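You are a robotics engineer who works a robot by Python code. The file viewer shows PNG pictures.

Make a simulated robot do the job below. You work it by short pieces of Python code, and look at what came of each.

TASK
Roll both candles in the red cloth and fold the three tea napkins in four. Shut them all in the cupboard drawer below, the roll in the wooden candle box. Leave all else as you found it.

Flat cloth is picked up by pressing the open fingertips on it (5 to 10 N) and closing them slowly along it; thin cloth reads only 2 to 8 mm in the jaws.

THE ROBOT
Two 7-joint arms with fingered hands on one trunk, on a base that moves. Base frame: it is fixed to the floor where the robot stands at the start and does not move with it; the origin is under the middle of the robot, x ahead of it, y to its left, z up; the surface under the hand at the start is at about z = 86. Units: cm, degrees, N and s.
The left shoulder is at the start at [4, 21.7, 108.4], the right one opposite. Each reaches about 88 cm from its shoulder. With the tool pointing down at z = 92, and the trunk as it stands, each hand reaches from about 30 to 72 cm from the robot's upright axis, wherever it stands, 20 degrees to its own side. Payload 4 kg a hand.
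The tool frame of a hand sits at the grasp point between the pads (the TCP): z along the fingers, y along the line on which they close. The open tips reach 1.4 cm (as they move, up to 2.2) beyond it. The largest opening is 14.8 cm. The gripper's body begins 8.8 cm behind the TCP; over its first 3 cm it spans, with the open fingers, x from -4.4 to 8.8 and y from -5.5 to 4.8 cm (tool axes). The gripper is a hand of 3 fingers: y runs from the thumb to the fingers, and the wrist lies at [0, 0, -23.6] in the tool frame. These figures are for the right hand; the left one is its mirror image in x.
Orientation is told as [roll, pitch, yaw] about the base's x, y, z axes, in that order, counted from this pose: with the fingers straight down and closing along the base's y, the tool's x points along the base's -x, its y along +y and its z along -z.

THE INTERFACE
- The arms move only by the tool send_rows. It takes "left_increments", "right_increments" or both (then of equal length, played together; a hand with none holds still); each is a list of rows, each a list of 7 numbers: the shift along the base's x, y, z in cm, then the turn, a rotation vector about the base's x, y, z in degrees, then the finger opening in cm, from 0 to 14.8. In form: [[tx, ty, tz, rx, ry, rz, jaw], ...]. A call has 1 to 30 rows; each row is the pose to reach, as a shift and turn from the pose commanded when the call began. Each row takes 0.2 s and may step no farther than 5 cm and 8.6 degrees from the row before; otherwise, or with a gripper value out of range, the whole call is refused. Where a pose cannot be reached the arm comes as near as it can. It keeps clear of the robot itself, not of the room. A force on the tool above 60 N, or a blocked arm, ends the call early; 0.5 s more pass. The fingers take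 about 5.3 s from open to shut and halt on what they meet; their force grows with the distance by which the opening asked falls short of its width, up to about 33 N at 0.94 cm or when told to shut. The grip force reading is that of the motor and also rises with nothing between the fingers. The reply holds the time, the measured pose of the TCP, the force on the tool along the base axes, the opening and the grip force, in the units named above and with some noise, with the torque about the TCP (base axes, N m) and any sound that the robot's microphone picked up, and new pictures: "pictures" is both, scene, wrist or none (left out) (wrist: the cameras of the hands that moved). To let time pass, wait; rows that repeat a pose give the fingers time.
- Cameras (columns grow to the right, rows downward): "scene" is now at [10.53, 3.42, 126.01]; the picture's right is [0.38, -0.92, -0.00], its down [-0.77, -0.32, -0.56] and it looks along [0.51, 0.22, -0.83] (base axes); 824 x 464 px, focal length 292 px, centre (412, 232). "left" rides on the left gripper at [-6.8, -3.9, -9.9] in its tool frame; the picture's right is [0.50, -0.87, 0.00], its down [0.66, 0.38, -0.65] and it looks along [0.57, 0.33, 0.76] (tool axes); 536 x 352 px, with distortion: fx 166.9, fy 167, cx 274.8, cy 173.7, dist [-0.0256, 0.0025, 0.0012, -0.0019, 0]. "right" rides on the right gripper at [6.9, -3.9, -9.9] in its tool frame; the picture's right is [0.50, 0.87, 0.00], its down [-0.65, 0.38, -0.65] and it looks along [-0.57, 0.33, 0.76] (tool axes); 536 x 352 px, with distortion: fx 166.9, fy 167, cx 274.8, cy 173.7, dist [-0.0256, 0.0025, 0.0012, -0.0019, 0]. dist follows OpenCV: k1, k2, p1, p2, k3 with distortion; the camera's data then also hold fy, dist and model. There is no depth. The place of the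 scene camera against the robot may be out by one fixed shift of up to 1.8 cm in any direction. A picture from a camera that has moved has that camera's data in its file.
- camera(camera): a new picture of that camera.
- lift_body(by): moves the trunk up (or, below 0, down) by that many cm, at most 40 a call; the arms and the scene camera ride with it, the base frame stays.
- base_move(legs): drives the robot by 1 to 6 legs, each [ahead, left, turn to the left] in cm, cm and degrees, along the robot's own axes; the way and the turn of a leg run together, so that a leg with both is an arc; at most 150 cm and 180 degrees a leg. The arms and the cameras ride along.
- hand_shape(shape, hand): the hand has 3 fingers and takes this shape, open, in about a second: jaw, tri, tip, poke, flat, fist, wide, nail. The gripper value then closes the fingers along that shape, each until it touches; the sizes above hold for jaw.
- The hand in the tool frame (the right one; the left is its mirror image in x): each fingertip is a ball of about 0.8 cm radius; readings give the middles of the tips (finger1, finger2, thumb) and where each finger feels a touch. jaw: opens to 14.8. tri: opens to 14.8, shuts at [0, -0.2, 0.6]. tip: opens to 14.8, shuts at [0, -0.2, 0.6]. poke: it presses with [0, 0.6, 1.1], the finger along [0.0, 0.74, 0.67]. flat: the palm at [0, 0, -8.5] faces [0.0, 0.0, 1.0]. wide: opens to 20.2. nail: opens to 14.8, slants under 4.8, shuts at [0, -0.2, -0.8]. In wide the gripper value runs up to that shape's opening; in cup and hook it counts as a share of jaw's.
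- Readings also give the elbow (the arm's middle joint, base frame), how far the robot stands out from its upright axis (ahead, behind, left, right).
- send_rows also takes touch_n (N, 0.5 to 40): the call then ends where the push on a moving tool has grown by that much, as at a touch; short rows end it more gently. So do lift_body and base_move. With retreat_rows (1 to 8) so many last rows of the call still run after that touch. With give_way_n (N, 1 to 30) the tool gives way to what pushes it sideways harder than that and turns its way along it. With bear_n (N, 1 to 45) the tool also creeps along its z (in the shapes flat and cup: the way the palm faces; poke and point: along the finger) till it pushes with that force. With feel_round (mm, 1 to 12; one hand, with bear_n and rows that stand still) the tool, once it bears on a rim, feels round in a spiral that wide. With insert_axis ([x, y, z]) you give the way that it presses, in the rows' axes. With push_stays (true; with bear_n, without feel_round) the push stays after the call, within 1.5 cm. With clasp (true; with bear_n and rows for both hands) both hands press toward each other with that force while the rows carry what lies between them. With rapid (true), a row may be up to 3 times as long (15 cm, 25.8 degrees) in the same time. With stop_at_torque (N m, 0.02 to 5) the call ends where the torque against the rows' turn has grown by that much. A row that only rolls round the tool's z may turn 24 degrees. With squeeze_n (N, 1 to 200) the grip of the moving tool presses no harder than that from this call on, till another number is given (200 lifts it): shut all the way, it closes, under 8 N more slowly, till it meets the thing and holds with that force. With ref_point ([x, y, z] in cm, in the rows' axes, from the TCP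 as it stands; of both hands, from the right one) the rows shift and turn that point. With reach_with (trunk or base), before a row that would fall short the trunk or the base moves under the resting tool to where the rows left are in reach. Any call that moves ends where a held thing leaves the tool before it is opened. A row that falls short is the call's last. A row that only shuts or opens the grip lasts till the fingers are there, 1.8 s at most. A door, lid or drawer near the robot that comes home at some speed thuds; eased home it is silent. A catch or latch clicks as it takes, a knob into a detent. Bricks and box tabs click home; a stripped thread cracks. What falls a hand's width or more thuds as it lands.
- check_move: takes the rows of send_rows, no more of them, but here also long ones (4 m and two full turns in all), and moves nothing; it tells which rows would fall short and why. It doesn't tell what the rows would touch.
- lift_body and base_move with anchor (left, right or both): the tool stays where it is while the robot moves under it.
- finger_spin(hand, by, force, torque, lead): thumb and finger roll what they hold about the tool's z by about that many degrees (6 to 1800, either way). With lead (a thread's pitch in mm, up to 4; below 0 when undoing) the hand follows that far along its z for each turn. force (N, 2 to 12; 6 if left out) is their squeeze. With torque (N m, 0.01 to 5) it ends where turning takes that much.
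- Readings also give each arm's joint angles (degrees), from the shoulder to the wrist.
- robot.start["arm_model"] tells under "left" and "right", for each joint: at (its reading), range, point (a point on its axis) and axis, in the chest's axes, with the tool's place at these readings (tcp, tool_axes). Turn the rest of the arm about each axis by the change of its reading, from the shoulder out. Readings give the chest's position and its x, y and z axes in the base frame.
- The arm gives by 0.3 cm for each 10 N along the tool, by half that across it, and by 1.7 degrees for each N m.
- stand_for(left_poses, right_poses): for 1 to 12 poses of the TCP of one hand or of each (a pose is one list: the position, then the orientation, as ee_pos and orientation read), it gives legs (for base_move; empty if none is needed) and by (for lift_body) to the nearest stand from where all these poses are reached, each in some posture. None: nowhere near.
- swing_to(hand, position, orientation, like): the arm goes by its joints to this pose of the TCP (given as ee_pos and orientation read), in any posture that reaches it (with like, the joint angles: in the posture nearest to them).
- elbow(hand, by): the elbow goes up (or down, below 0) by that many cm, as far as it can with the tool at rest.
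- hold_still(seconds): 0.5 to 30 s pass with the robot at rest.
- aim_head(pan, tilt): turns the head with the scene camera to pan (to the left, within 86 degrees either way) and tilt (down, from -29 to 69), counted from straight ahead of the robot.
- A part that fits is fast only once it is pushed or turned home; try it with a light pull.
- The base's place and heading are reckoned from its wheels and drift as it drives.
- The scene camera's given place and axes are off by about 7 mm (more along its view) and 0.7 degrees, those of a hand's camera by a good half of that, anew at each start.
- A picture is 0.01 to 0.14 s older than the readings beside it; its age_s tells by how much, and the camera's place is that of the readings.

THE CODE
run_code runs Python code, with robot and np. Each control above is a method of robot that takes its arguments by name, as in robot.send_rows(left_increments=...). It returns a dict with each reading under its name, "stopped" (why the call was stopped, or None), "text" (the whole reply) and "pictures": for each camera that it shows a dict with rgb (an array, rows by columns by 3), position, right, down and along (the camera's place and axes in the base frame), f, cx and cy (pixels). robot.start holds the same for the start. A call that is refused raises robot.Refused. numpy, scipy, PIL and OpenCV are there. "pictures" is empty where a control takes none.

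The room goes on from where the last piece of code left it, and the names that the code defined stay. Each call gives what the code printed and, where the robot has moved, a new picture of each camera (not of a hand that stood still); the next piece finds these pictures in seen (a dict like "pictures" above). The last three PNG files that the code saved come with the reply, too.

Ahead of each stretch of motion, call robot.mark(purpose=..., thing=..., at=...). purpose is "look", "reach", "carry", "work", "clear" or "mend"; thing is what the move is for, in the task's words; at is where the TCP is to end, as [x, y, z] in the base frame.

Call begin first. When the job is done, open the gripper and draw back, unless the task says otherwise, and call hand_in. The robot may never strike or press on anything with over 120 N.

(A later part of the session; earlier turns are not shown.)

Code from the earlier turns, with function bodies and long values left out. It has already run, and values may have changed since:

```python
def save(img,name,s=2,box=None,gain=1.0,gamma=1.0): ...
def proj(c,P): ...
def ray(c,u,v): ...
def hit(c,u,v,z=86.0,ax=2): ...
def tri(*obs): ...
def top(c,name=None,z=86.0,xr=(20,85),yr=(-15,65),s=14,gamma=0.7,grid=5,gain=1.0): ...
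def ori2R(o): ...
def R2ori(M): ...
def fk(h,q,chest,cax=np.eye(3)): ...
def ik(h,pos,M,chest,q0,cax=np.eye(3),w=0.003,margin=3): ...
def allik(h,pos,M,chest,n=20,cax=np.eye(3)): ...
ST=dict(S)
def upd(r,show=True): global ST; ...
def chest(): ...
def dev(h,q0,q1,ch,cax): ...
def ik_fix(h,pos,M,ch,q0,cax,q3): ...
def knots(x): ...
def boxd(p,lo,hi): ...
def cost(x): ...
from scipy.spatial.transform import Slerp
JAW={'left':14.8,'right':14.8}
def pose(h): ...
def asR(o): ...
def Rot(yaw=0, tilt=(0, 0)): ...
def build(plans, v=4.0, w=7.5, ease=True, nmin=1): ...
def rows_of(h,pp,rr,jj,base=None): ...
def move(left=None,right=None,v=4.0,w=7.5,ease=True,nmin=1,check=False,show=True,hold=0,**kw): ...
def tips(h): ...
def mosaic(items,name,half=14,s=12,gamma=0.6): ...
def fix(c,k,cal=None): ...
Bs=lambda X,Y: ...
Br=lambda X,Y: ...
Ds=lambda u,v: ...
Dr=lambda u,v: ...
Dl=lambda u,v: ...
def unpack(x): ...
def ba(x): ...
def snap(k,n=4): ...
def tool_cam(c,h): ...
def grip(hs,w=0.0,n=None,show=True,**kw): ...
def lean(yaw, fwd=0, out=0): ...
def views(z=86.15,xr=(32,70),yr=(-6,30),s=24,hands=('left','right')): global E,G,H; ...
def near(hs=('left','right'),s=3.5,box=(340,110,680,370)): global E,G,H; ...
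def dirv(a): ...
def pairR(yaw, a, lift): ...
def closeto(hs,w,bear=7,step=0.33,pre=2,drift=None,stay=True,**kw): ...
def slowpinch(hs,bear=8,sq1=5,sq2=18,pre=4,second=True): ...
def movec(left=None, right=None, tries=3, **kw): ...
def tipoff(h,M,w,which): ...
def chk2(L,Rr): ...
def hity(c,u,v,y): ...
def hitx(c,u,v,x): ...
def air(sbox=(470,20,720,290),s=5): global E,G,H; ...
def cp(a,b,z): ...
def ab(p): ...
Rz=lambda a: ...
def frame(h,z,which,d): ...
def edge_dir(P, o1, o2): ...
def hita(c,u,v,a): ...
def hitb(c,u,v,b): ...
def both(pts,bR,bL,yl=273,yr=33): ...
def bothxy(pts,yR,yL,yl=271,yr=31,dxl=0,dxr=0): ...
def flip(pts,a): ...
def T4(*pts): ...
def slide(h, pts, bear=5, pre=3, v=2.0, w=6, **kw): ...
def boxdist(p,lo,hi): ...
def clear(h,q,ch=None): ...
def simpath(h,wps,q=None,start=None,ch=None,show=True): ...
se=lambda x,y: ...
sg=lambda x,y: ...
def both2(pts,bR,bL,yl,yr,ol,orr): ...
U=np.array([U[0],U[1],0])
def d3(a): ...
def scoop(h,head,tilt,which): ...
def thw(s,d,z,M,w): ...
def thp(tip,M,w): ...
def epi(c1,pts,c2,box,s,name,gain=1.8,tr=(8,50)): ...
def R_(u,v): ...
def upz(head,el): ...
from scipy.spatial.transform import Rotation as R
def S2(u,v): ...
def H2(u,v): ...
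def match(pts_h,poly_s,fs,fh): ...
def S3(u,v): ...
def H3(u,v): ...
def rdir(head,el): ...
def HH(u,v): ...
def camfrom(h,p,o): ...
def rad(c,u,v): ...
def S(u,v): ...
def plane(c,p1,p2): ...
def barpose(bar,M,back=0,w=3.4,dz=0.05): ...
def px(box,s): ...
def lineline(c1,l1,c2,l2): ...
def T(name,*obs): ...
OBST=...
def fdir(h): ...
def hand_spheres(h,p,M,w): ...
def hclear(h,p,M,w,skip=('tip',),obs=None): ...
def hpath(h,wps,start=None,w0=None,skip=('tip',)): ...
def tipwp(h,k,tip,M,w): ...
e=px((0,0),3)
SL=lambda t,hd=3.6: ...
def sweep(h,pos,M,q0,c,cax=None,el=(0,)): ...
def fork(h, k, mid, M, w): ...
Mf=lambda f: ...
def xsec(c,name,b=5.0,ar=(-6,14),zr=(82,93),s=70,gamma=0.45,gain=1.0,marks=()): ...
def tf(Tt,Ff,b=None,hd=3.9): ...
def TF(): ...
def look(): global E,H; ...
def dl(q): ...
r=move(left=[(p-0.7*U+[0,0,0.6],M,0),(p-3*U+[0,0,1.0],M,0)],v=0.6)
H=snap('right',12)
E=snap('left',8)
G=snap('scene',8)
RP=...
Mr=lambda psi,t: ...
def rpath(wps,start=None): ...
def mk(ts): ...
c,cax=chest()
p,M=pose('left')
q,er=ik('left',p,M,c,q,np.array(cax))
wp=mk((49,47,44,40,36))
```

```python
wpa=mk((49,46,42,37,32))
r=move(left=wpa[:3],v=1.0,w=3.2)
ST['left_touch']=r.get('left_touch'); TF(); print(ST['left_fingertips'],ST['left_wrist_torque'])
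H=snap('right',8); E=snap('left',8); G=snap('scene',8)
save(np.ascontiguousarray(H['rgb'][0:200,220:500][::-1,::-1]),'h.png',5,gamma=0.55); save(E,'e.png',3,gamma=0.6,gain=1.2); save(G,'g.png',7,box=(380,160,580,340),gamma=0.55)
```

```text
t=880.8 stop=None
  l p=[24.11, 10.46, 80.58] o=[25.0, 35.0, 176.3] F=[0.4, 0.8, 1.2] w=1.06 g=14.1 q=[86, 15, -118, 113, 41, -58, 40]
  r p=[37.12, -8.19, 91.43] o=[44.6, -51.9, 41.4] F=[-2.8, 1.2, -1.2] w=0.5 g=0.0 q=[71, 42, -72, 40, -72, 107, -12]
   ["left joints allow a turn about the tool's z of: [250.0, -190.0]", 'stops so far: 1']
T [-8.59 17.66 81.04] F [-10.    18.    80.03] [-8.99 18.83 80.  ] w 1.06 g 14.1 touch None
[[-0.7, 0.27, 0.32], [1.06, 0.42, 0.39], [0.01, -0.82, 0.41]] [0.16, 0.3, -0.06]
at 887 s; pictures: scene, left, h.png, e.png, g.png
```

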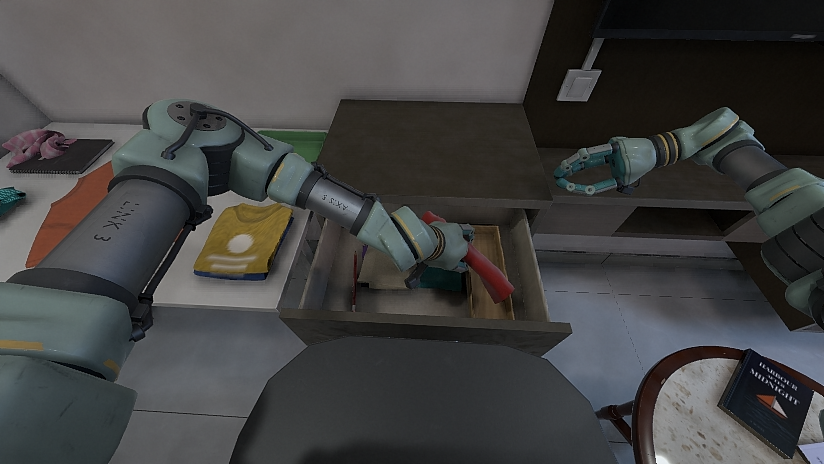

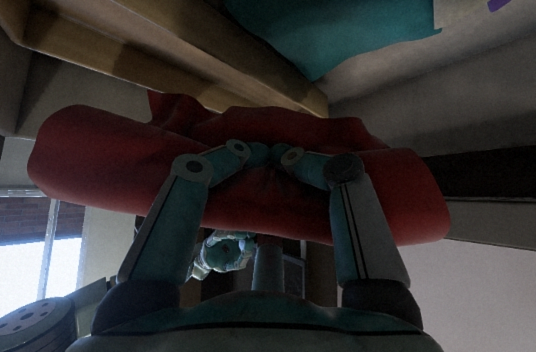

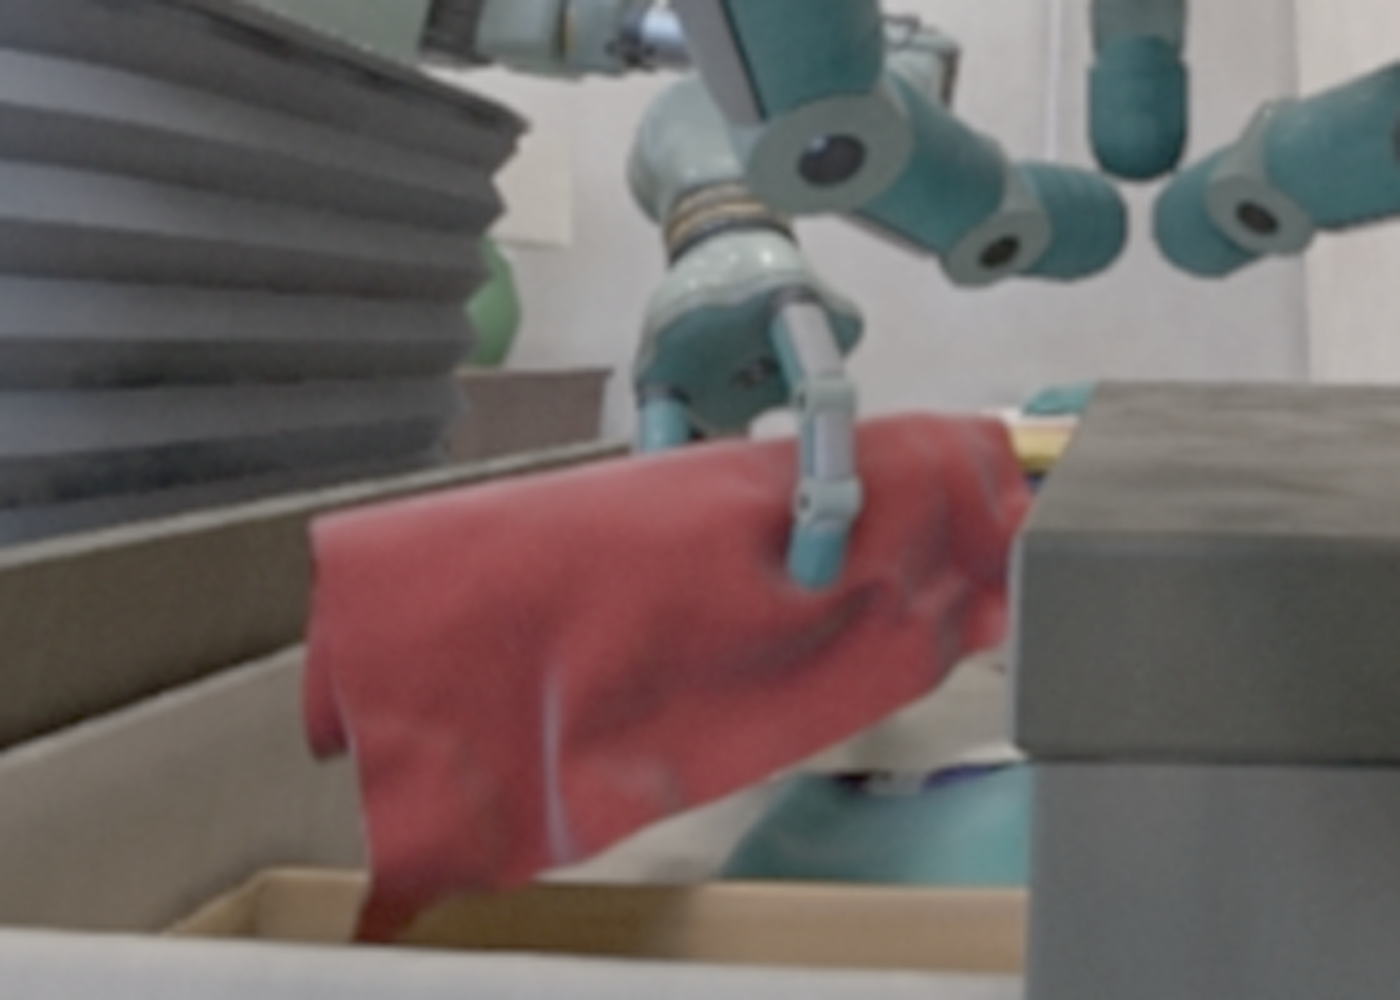

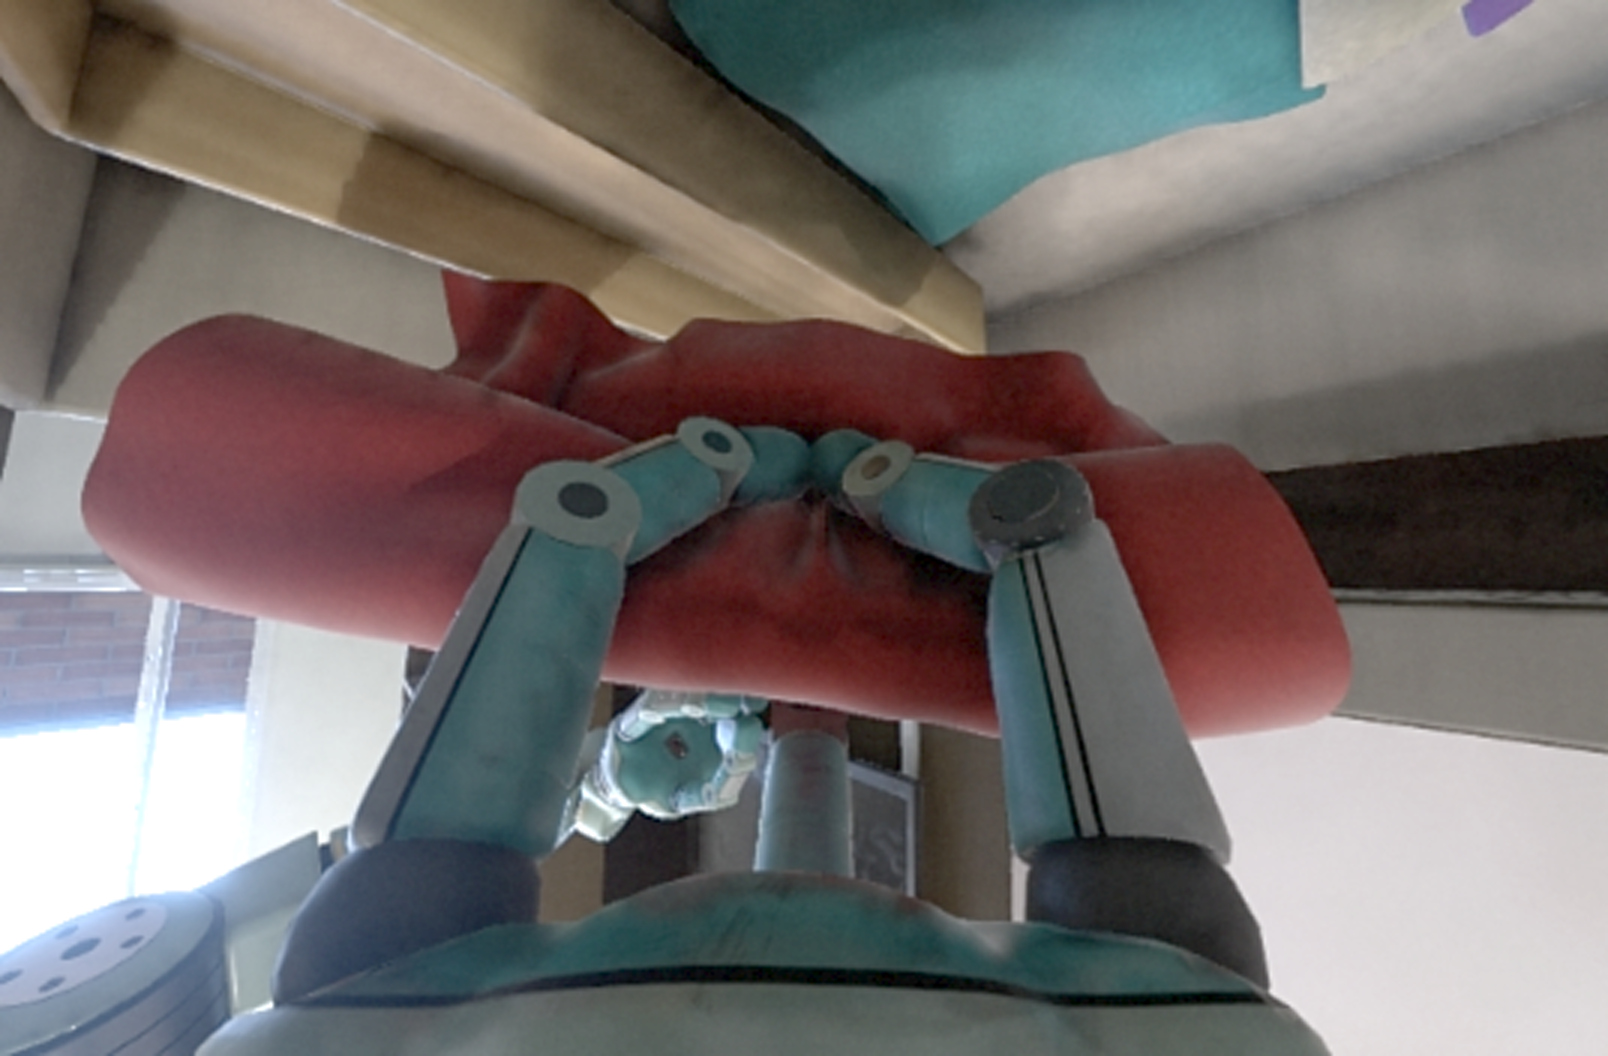

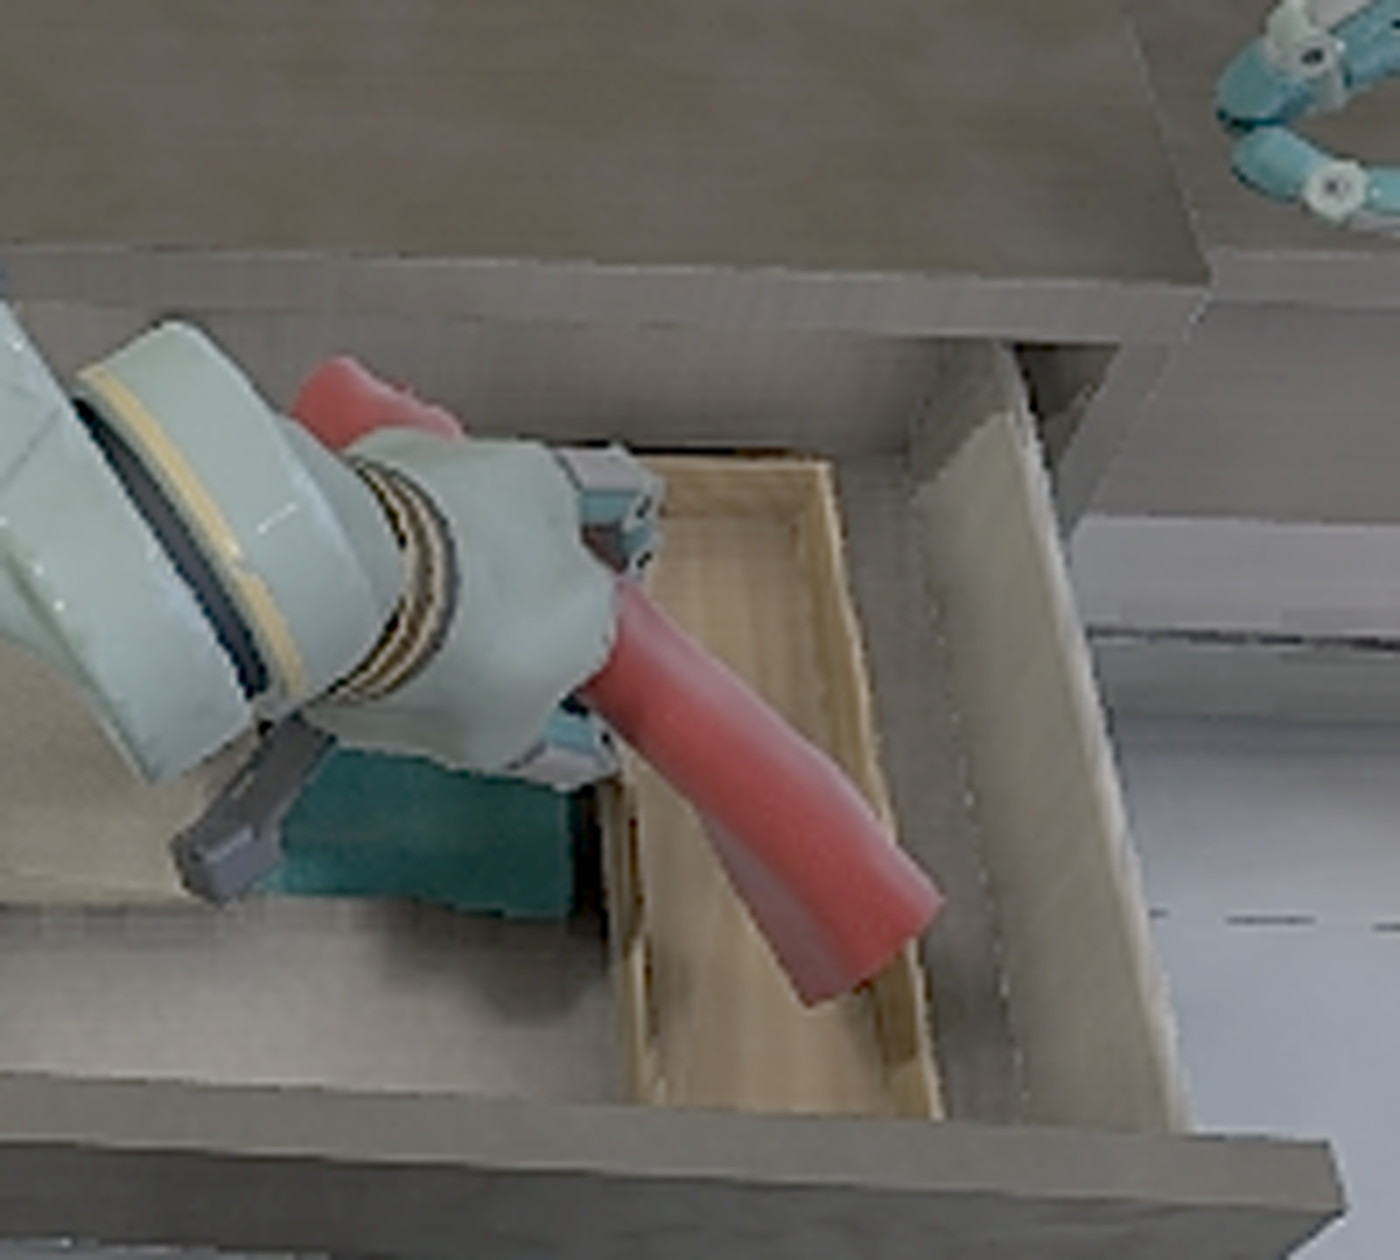

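```python
g7=px((380,160),7)
hf=lambda x,y:(499-((x+0.5)/5-0.5),199-((y+0.5)/5-0.5))
T('near top corner',(G,*g7(942,902)),(H,*hf(313,524)))
T('far top corner',(G,*g7(338,357)),(H,*hf(1000,420)))
T('near loop bottom',(G,*g7(812,1003)),(H,*hf(322,752)),(E,*e(215,316)))
T('tail near corner',(H,*hf(355,945)),(E,*e(443,272)))
T('tail cone',(H,*hf(565,865)),(E,*e(565,285)))
T('tail far',(H,*hf(1003,640)),(E,*e(1080,355)))
print('top line',lineline(G,[g7(640,600),g7(900,880)],H,[hf(400,497),hf(760,440)]))
E2=snap('left',2); save(E2,'e.png',3,gamma=0.6,gain=1.2)
```

```text
near top corner [-19.56   9.52  83.28] [0.08 0.08]
far top corner [-3.35 26.18 85.1 ] [0.23 0.23]
near loop bottom [-20.1   11.66  77.14] [0.28 0.26 0.37]
tail near corner [-16.58   9.75  73.59] [0.01 0.01]
tail cone [-13.62  12.63  74.  ] [0.36 0.36]
tail far [-2.79 23.15 76.37] [0.41 0.41]
top line [[-11.36  17.3   84.78]
 [-19.12  10.71  83.66]
 [-18.67  11.1   83.73]
 [-10.98  17.62  84.83]]
at 887 s; pictures: e.png
```

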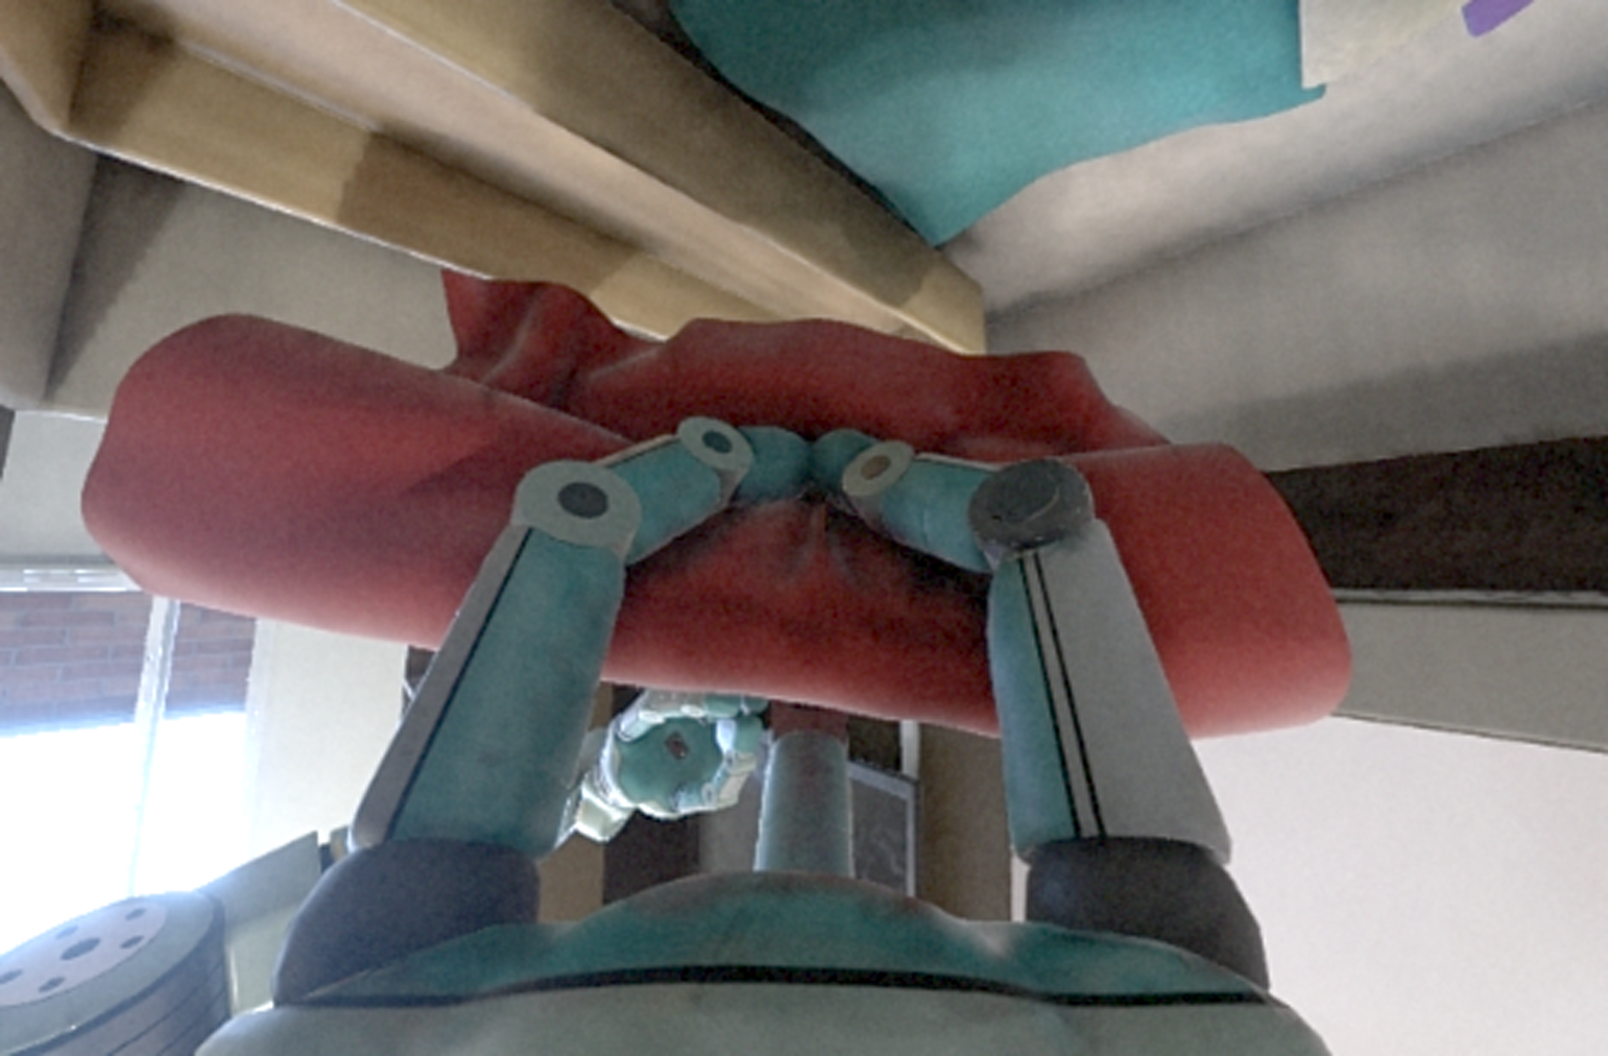

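```python
p,M=pose('left')
RP=[(M.T@(np.array(cp(*q))-p),rr) for q,rr in (((-18.9,10.9,82),1.3),((-15,14.6,82.6),1.9),((-11.5,18,82.8),2.0),((-8,21.8,83.2),2.0),((-4.4,25.6,83.6),1.6),((-19.7,11.6,79),1.8),((-16.6,9.8,74),0.4),((-3,23.1,76.8),0.4),((-3.5,26,80),1.5))]
Mr=lambda psi,t,o=0: Rz(psi)@lean(213.9,t,o)
wp=[(cp(-9.3,17.8,78.2),Mr(-64,37,3),0),(cp(-8.7,16.3,77.6),Mr(-78,34,4.5),0),(cp(-8.3,15.0,77.3),Mr(-89.5,32,5),0)]
simpath('left',wp); hpath('left',wp); rpath(wp)
rc=move(left=wp,check=True)
if 'every row' in rc['text']:
    r=move(left=wp,v=0.8,w=3.0)
    ST['left_touch']=r.get('left_touch'); TF()
    H=snap('right',4); E=snap('left',4); G=snap('scene',4)
    save(np.ascontiguousarray(H['rgb'][0:200,220:500][::-1,::-1]),'h.png',5,gamma=0.55); save(E,'e.png',3,gamma=0.55,gain=1.2); save(G,'g.png',7,box=(380,160,580,340),gamma=0.55)
```

```text
l [24.3 10.  78.2] q [  96.    9. -134.  101.   45.  -19.   13.] err 0.00 elb [ 14.  43. 116.] wr [18. 23. 97.] clear 13.8
l [25.   8.5 77.6] q [ 100.   -0. -144.   88.  -12.   10.   53.] err 0.01 elb [ 14.  37. 118.] wr [23. 22. 97.] clear 11.6
l [25.5  7.2 77.3] q [  97.   -3. -142.   77.  -19.   27.   42.] err 0.00 elb [ 15.  36. 117.] wr [27. 20. 97.] clear 9.6
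   hand [-9.3 17.8 78.2] (np.float64(4.2), 'cam', 2)
   hand [-8.7 16.3 77.6] (np.float64(4.4), 'body', 0)
   hand [-8.3 15.  77.3] (np.float64(2.9), 'body', 0)
   roll [-9.3 17.8 78.2] (np.float64(1.2), 4, 0) ends [-20.58  13.98  80.17] [-1.08 22.99 77.38]
   roll [-8.7 16.3 77.6] (np.float64(0.9), 4, 0) ends [-20.52  15.41  79.9 ] [ 0.55 19.25 76.63]
   roll [-8.3 15.  77.3] (np.float64(1.1), 4, 0) ends [-20.03  16.46  79.74] [ 1.35 16.03 76.29]
8 rows: every row is in reach
left fingertips at the last pose, as now bent (base frame): [[24.8, 7.4, 76.8], [25.6, 6.0, 77.5], [26.2, 7.4, 76.6]]
t=891.0 stop=None
  l p=[25.42, 7.19, 77.21] o=[21.3, 24.7, 127.6] F=[0.3, -0.6, 0.9] w=1.03 g=14.0 q=[98, -4, -144, 78, -11, 24, 37]
  r p=[37.14, -8.2, 91.44] o=[44.6, -51.9, 41.4] F=[-2.0, 1.3, -1.9] w=0.5 g=0.1 q=[71, 42, -72, 40, -72, 107, -12]
   ["left joints allow a turn about the tool's z of: [240.0, -140.0]", 'stops so far: 1']
T [-8.15 13.85 77.43] F [-8.97 15.22 76.74] [-7.68 15.08 76.6 ] w 1.03 g 14.0 touch None
at 892 s; pictures: scene, left, h.png, e.png, g.png
```

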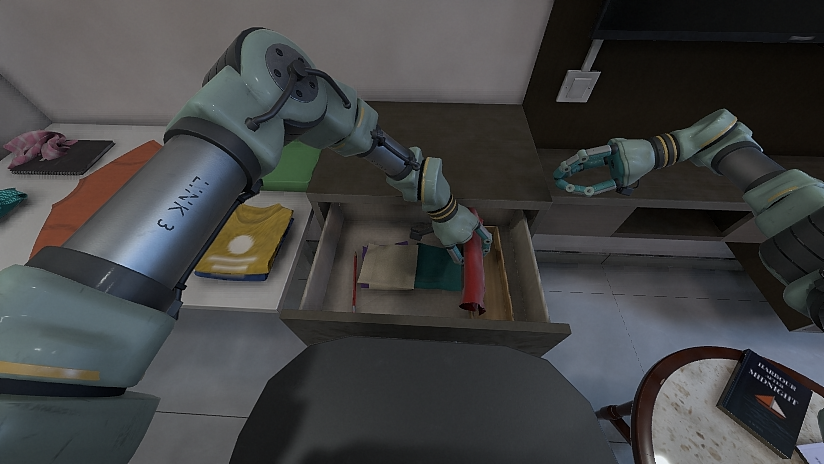

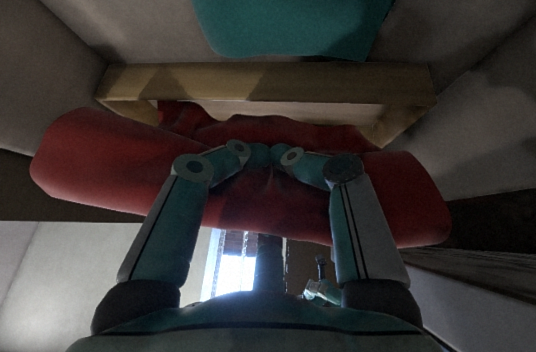

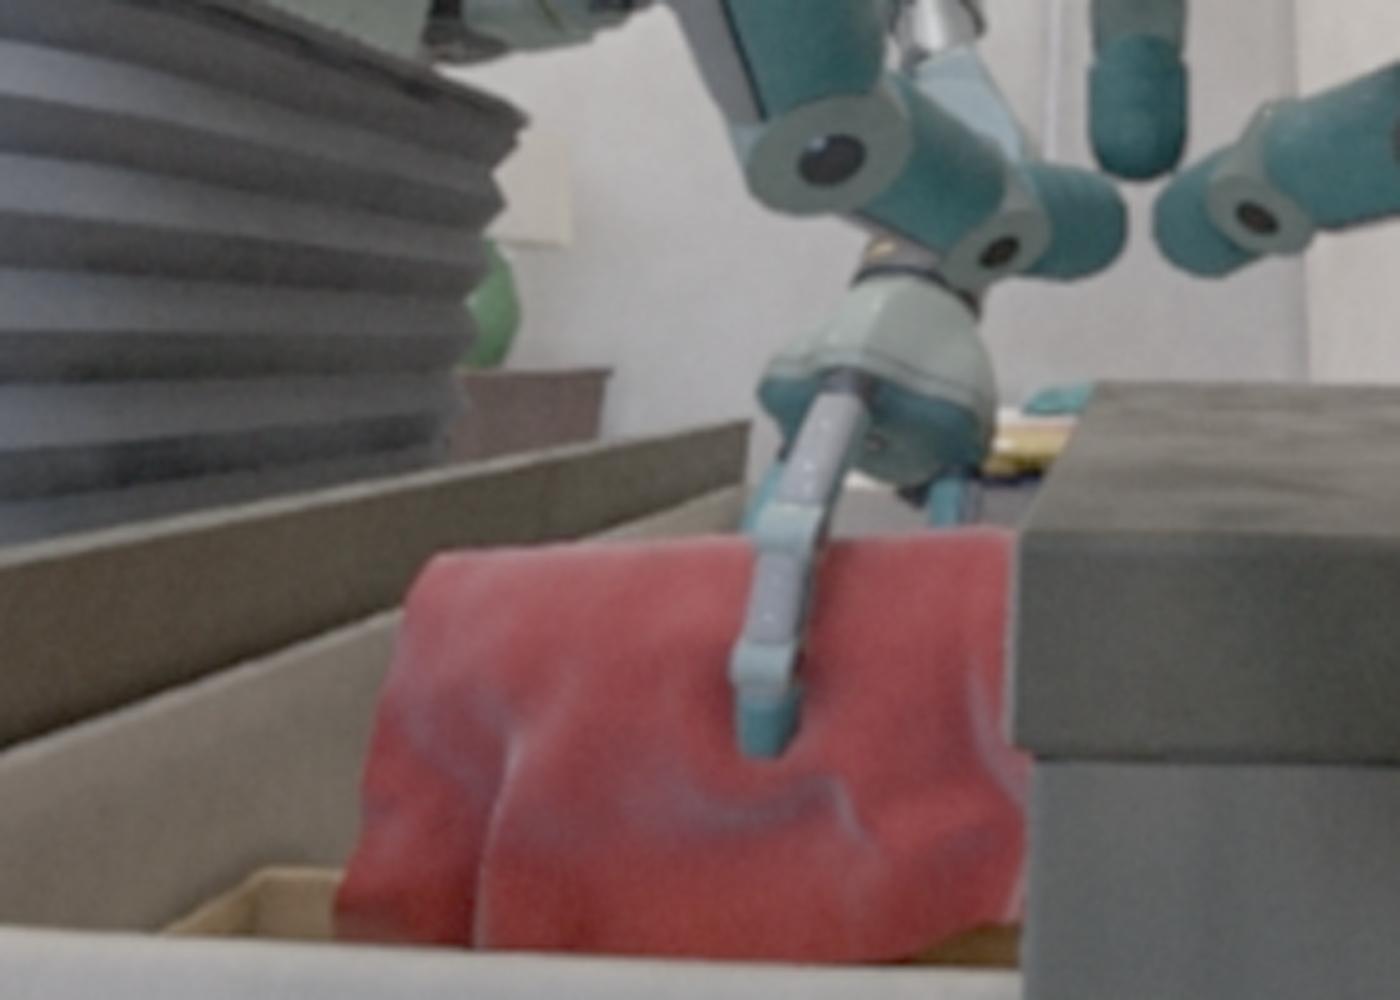

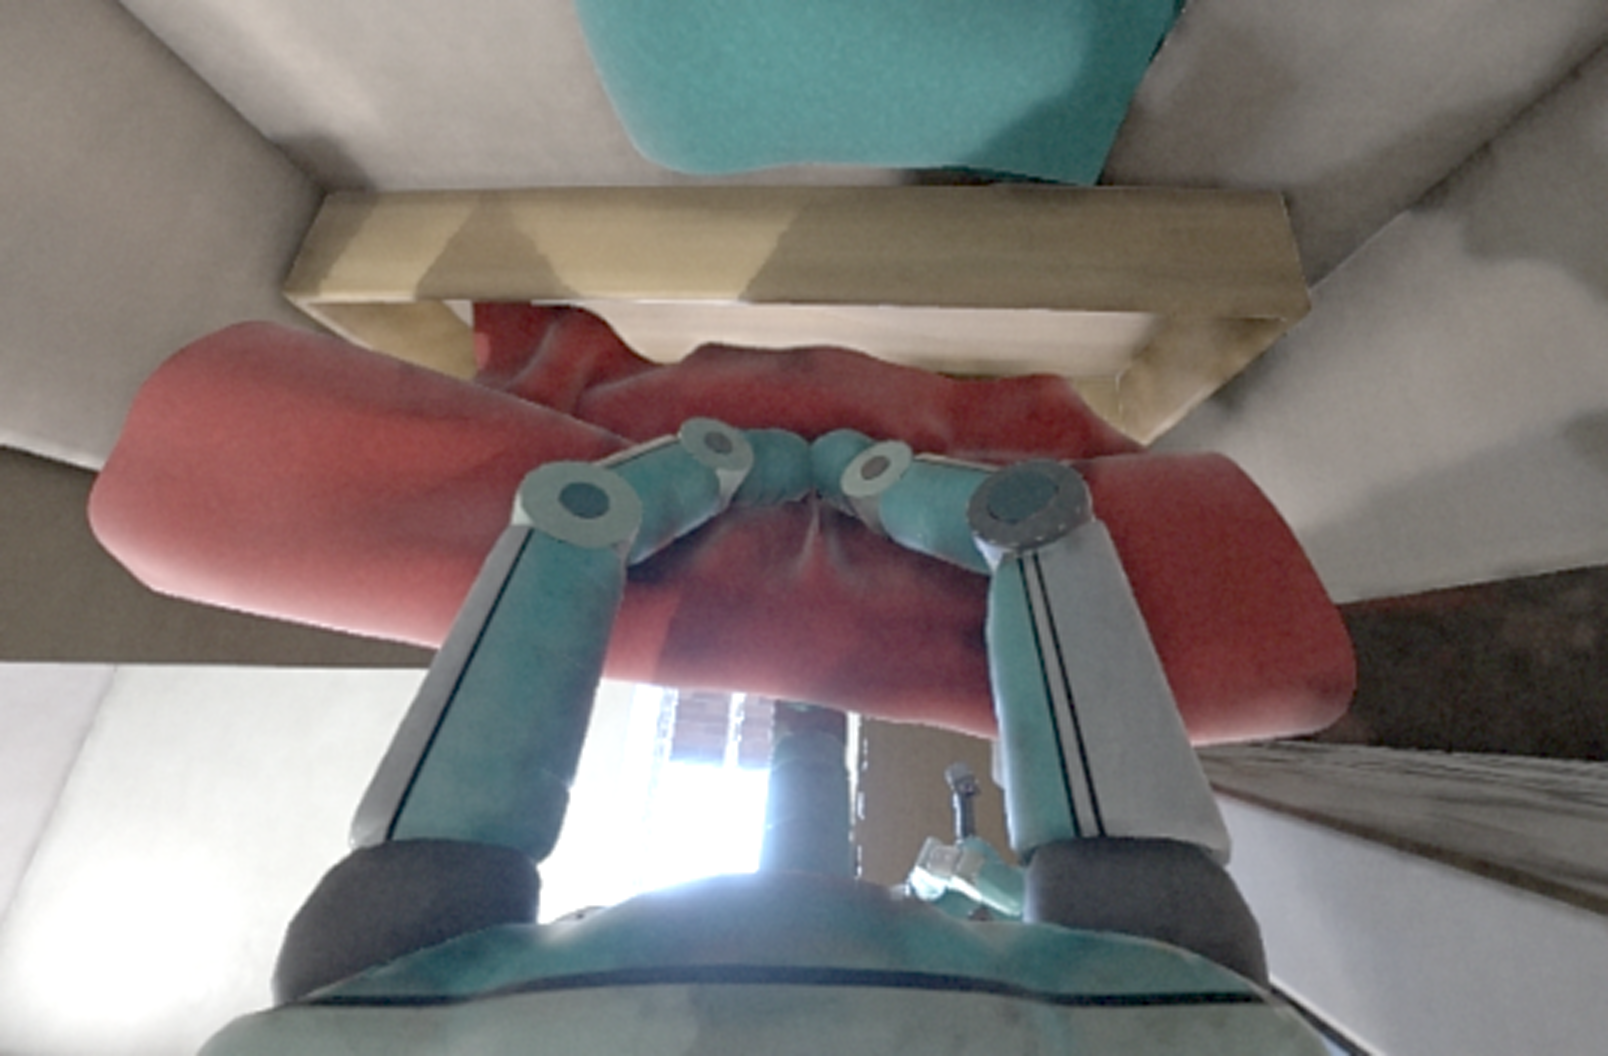

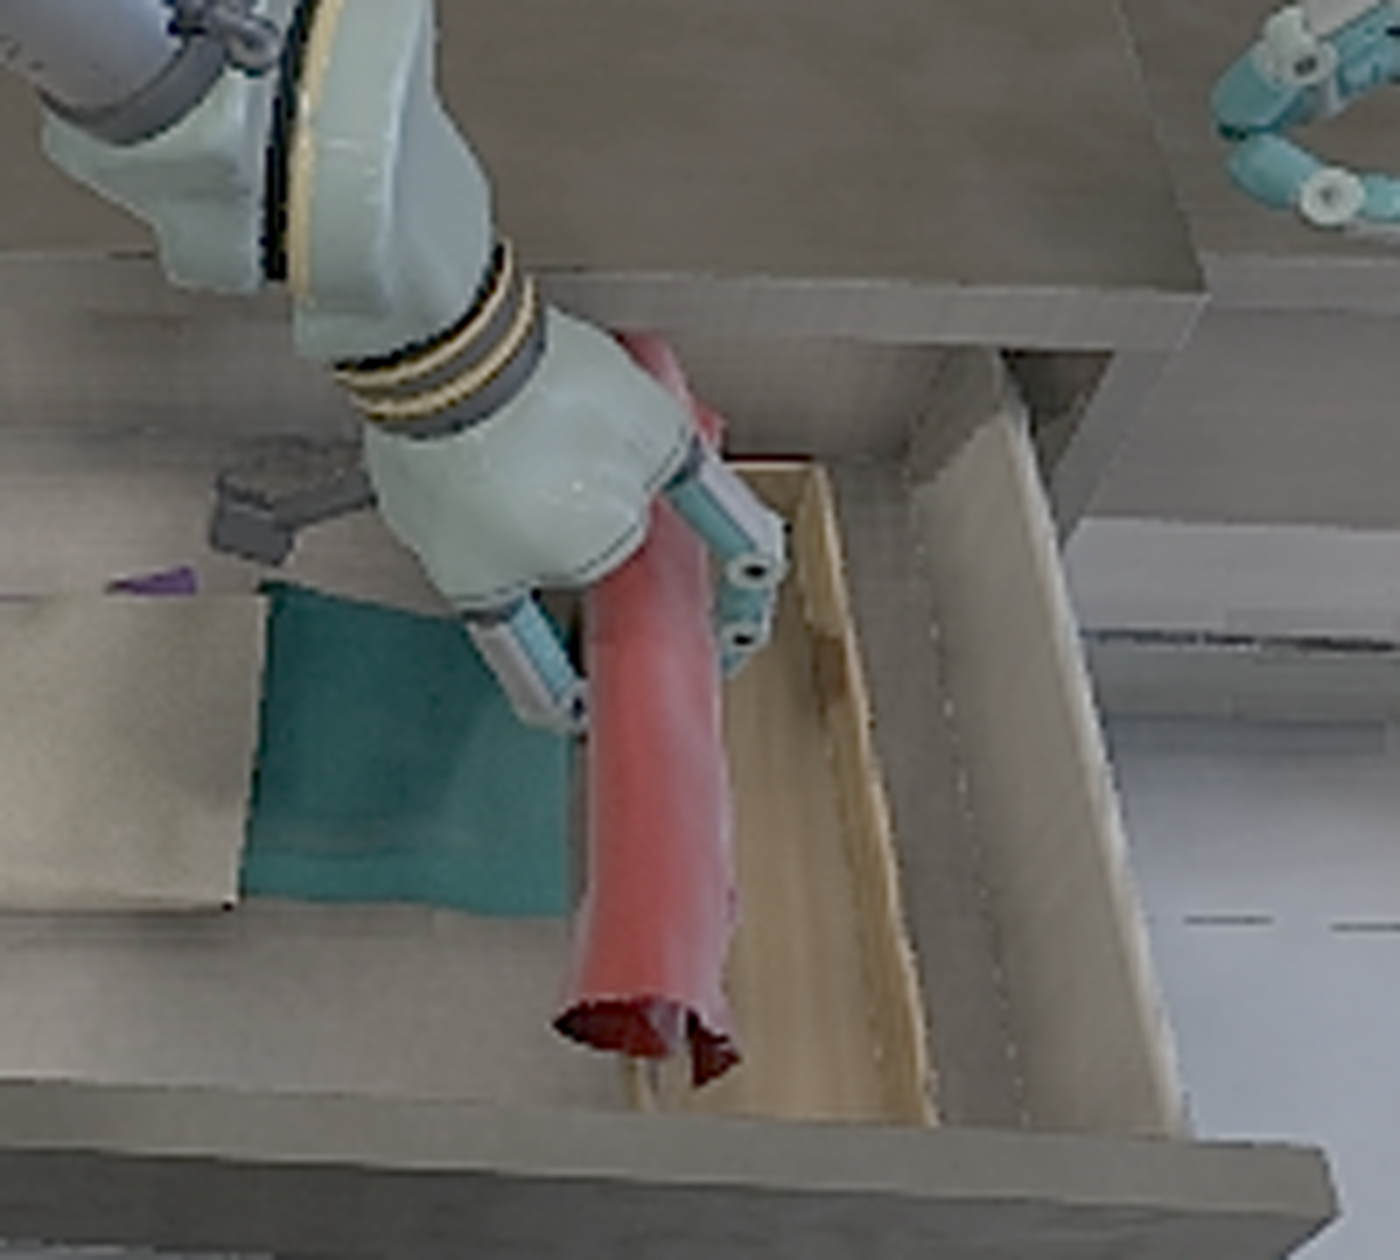

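```python
E=snap('left');H=snap('right');G=snap('scene')
save(E,'l.png',2);save(H,'r.png',2);save(G,'s.png',2)
print(ab(pose('left')[0]),[ab(t) for t in tips('left')], ST['left_joint angles'])
W=[(cp(-8.2,14.8,75),Mr(-89.5,30,5),JAW['left']),(cp(-8.2,12.6,72.4),Mr(-89.5,25,5),JAW['left']),(cp(-8.2,11.1,70.6),Mr(-89.5,20,5),JAW['left'])]
simpath('left',W);hpath('left',W);rpath(W)
print(JAW)
```

```text
[-8.36 14.98 77.21] [array([-8.97, 15.22, 76.74]), array([-8.15, 13.85, 77.43]), array([-7.68, 15.08, 76.6 ])] [98.7, -4.2, -144.9, 78.5, -11.3, 24.8, 37.3]
l [25.6  7.  75. ] q [  95.   -5. -144.   73.  -19.   28.   42.] err 0.00 elb [ 15.  34. 115.] wr [27. 19. 95.] clear 8.3
l [25.7  4.8 72.4] q [  91.  -11. -144.   65.  -31.   32.   52.] err 0.00 elb [ 14.  30. 113.] wr [27. 15. 94.] clear 7.5
l [25.8  3.3 70.6] q [  87.  -15. -144.   57.  -40.   39.   58.] err 0.00 elb [ 13.  27. 111.] wr [27. 11. 93.] clear 7.1
   hand [-8.2 14.8 75. ] (np.float64(2.6), 'body', 0)
   hand [-8.2 12.6 72.4] (np.float64(2.4), 'body', 0)
   hand [-8.2 11.1 70.6] (np.float64(2.3), 'body', 0)
   roll [-8.2 14.8 75. ] (np.float64(0.7), 6, 5) ends [-19.93  16.17  77.49] [ 1.45 15.87 74.02]
   roll [-8.2 12.6 72.4] (np.float64(-0.4), 6, 5) ends [-19.93  13.75  75.01] [ 1.45 13.75 71.51]
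   roll [-8.2 11.1 70.6] (np.float64(-0.4), 6, 5) ends [-19.93  12.01  73.31] [ 1.44 12.32 69.81]
{'left': 0.0, 'right': 0.6}
at 892 s; pictures: l.png, r.png, s.png
```

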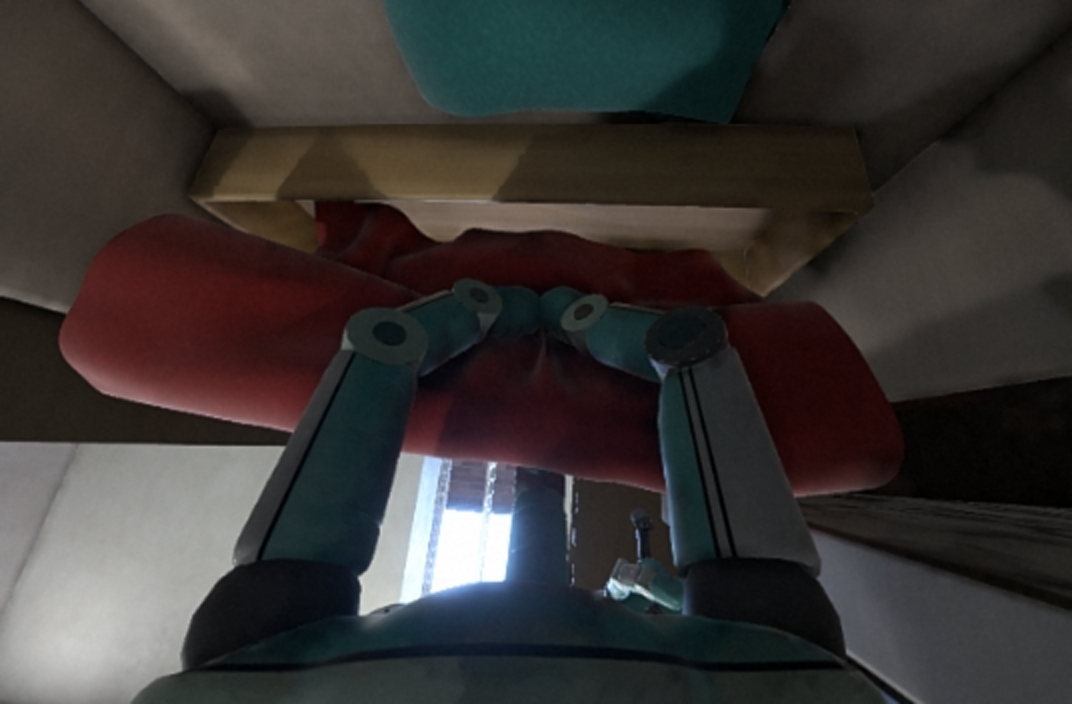

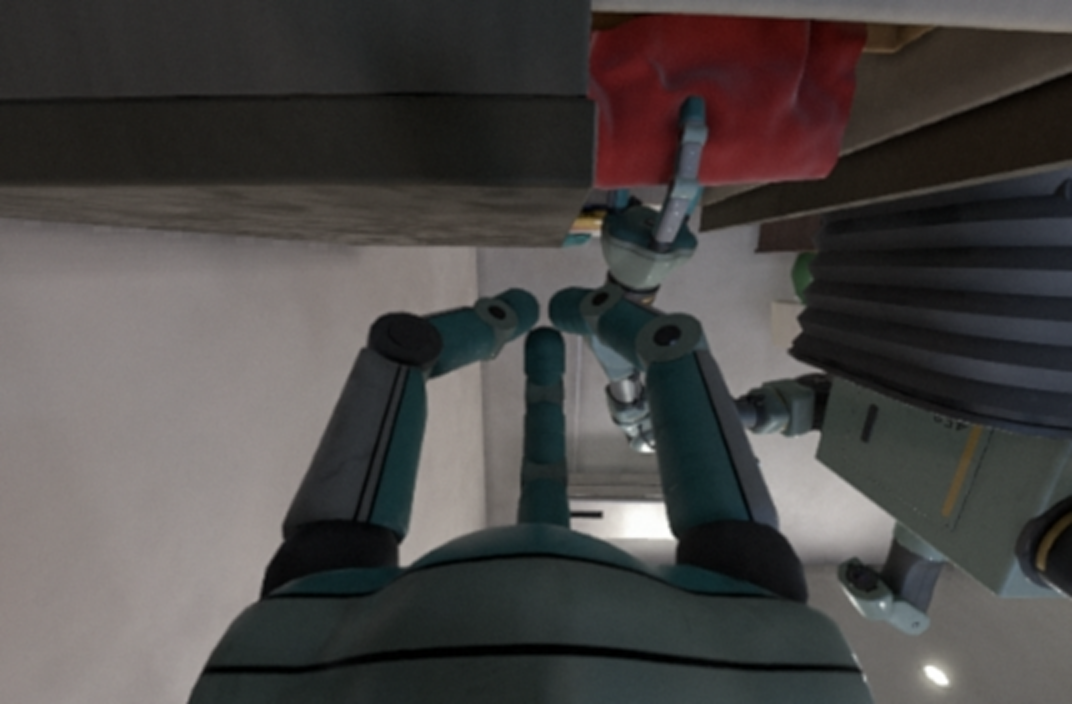

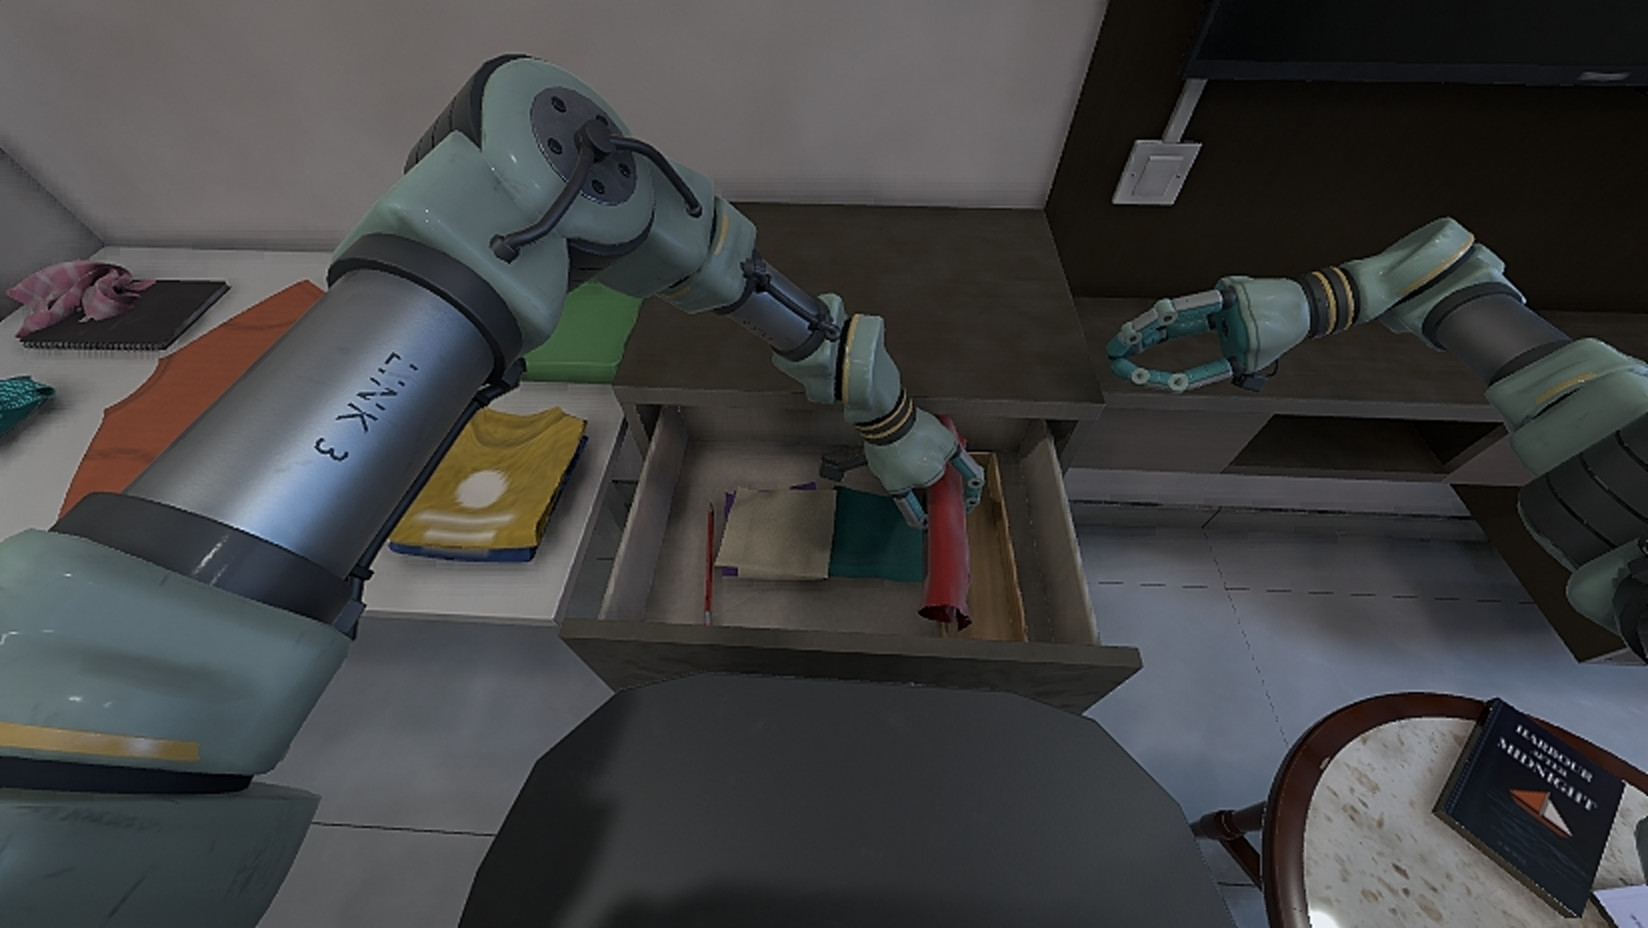

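```python
for i,o in enumerate(OBST): print(i,o)
p,M=pose('left')
for j,(c_,rr) in enumerate(RP): print(j,ab(p+M@c_),rr)
save(G,'s.png',7,(420,190,540,340),gamma=0.7)
save(H,'r.png',5,(280,0,480,140),gamma=0.7)
save(E,'l.png',3,(0,40,480,270),gamma=0.6)
```

```text
0 ((0.3, -0.7, 82.9), (41, 54, 86.1))
1 ((-25, 55, 0), (41, 160, 80))
2 ((-27.2, 0.7, 66), (-25, 52.6, 82.8))
3 ((-25, 2, 66), (8, 3.2, 78.5))
4 ((-25, 49.6, 66), (8, 51, 78.5))
5 ((-25, 2, 60), (8, 51, 68))
6 ((0.3, -0.7, 0), (41, 1.3, 86))
7 ((0.3, 52, 0), (41, 54, 86))
0 [-20.1   16.43  79.61] 1.3
1 [-14.71  16.05  79.83] 1.9
2 [-9.83 15.81 79.71] 2.0
3 [-4.65 15.81 79.81] 2.0
4 [ 0.6  15.74 79.9 ] 1.6
5 [-20.3   18.01  76.85] 1.8
6 [-19.8   15.47  71.27] 0.4
7 [-0.67 14.26 72.78] 0.4
8 [ 1.29 16.01 76.24] 1.5
at 892 s; pictures: s.png, r.png, l.png
```

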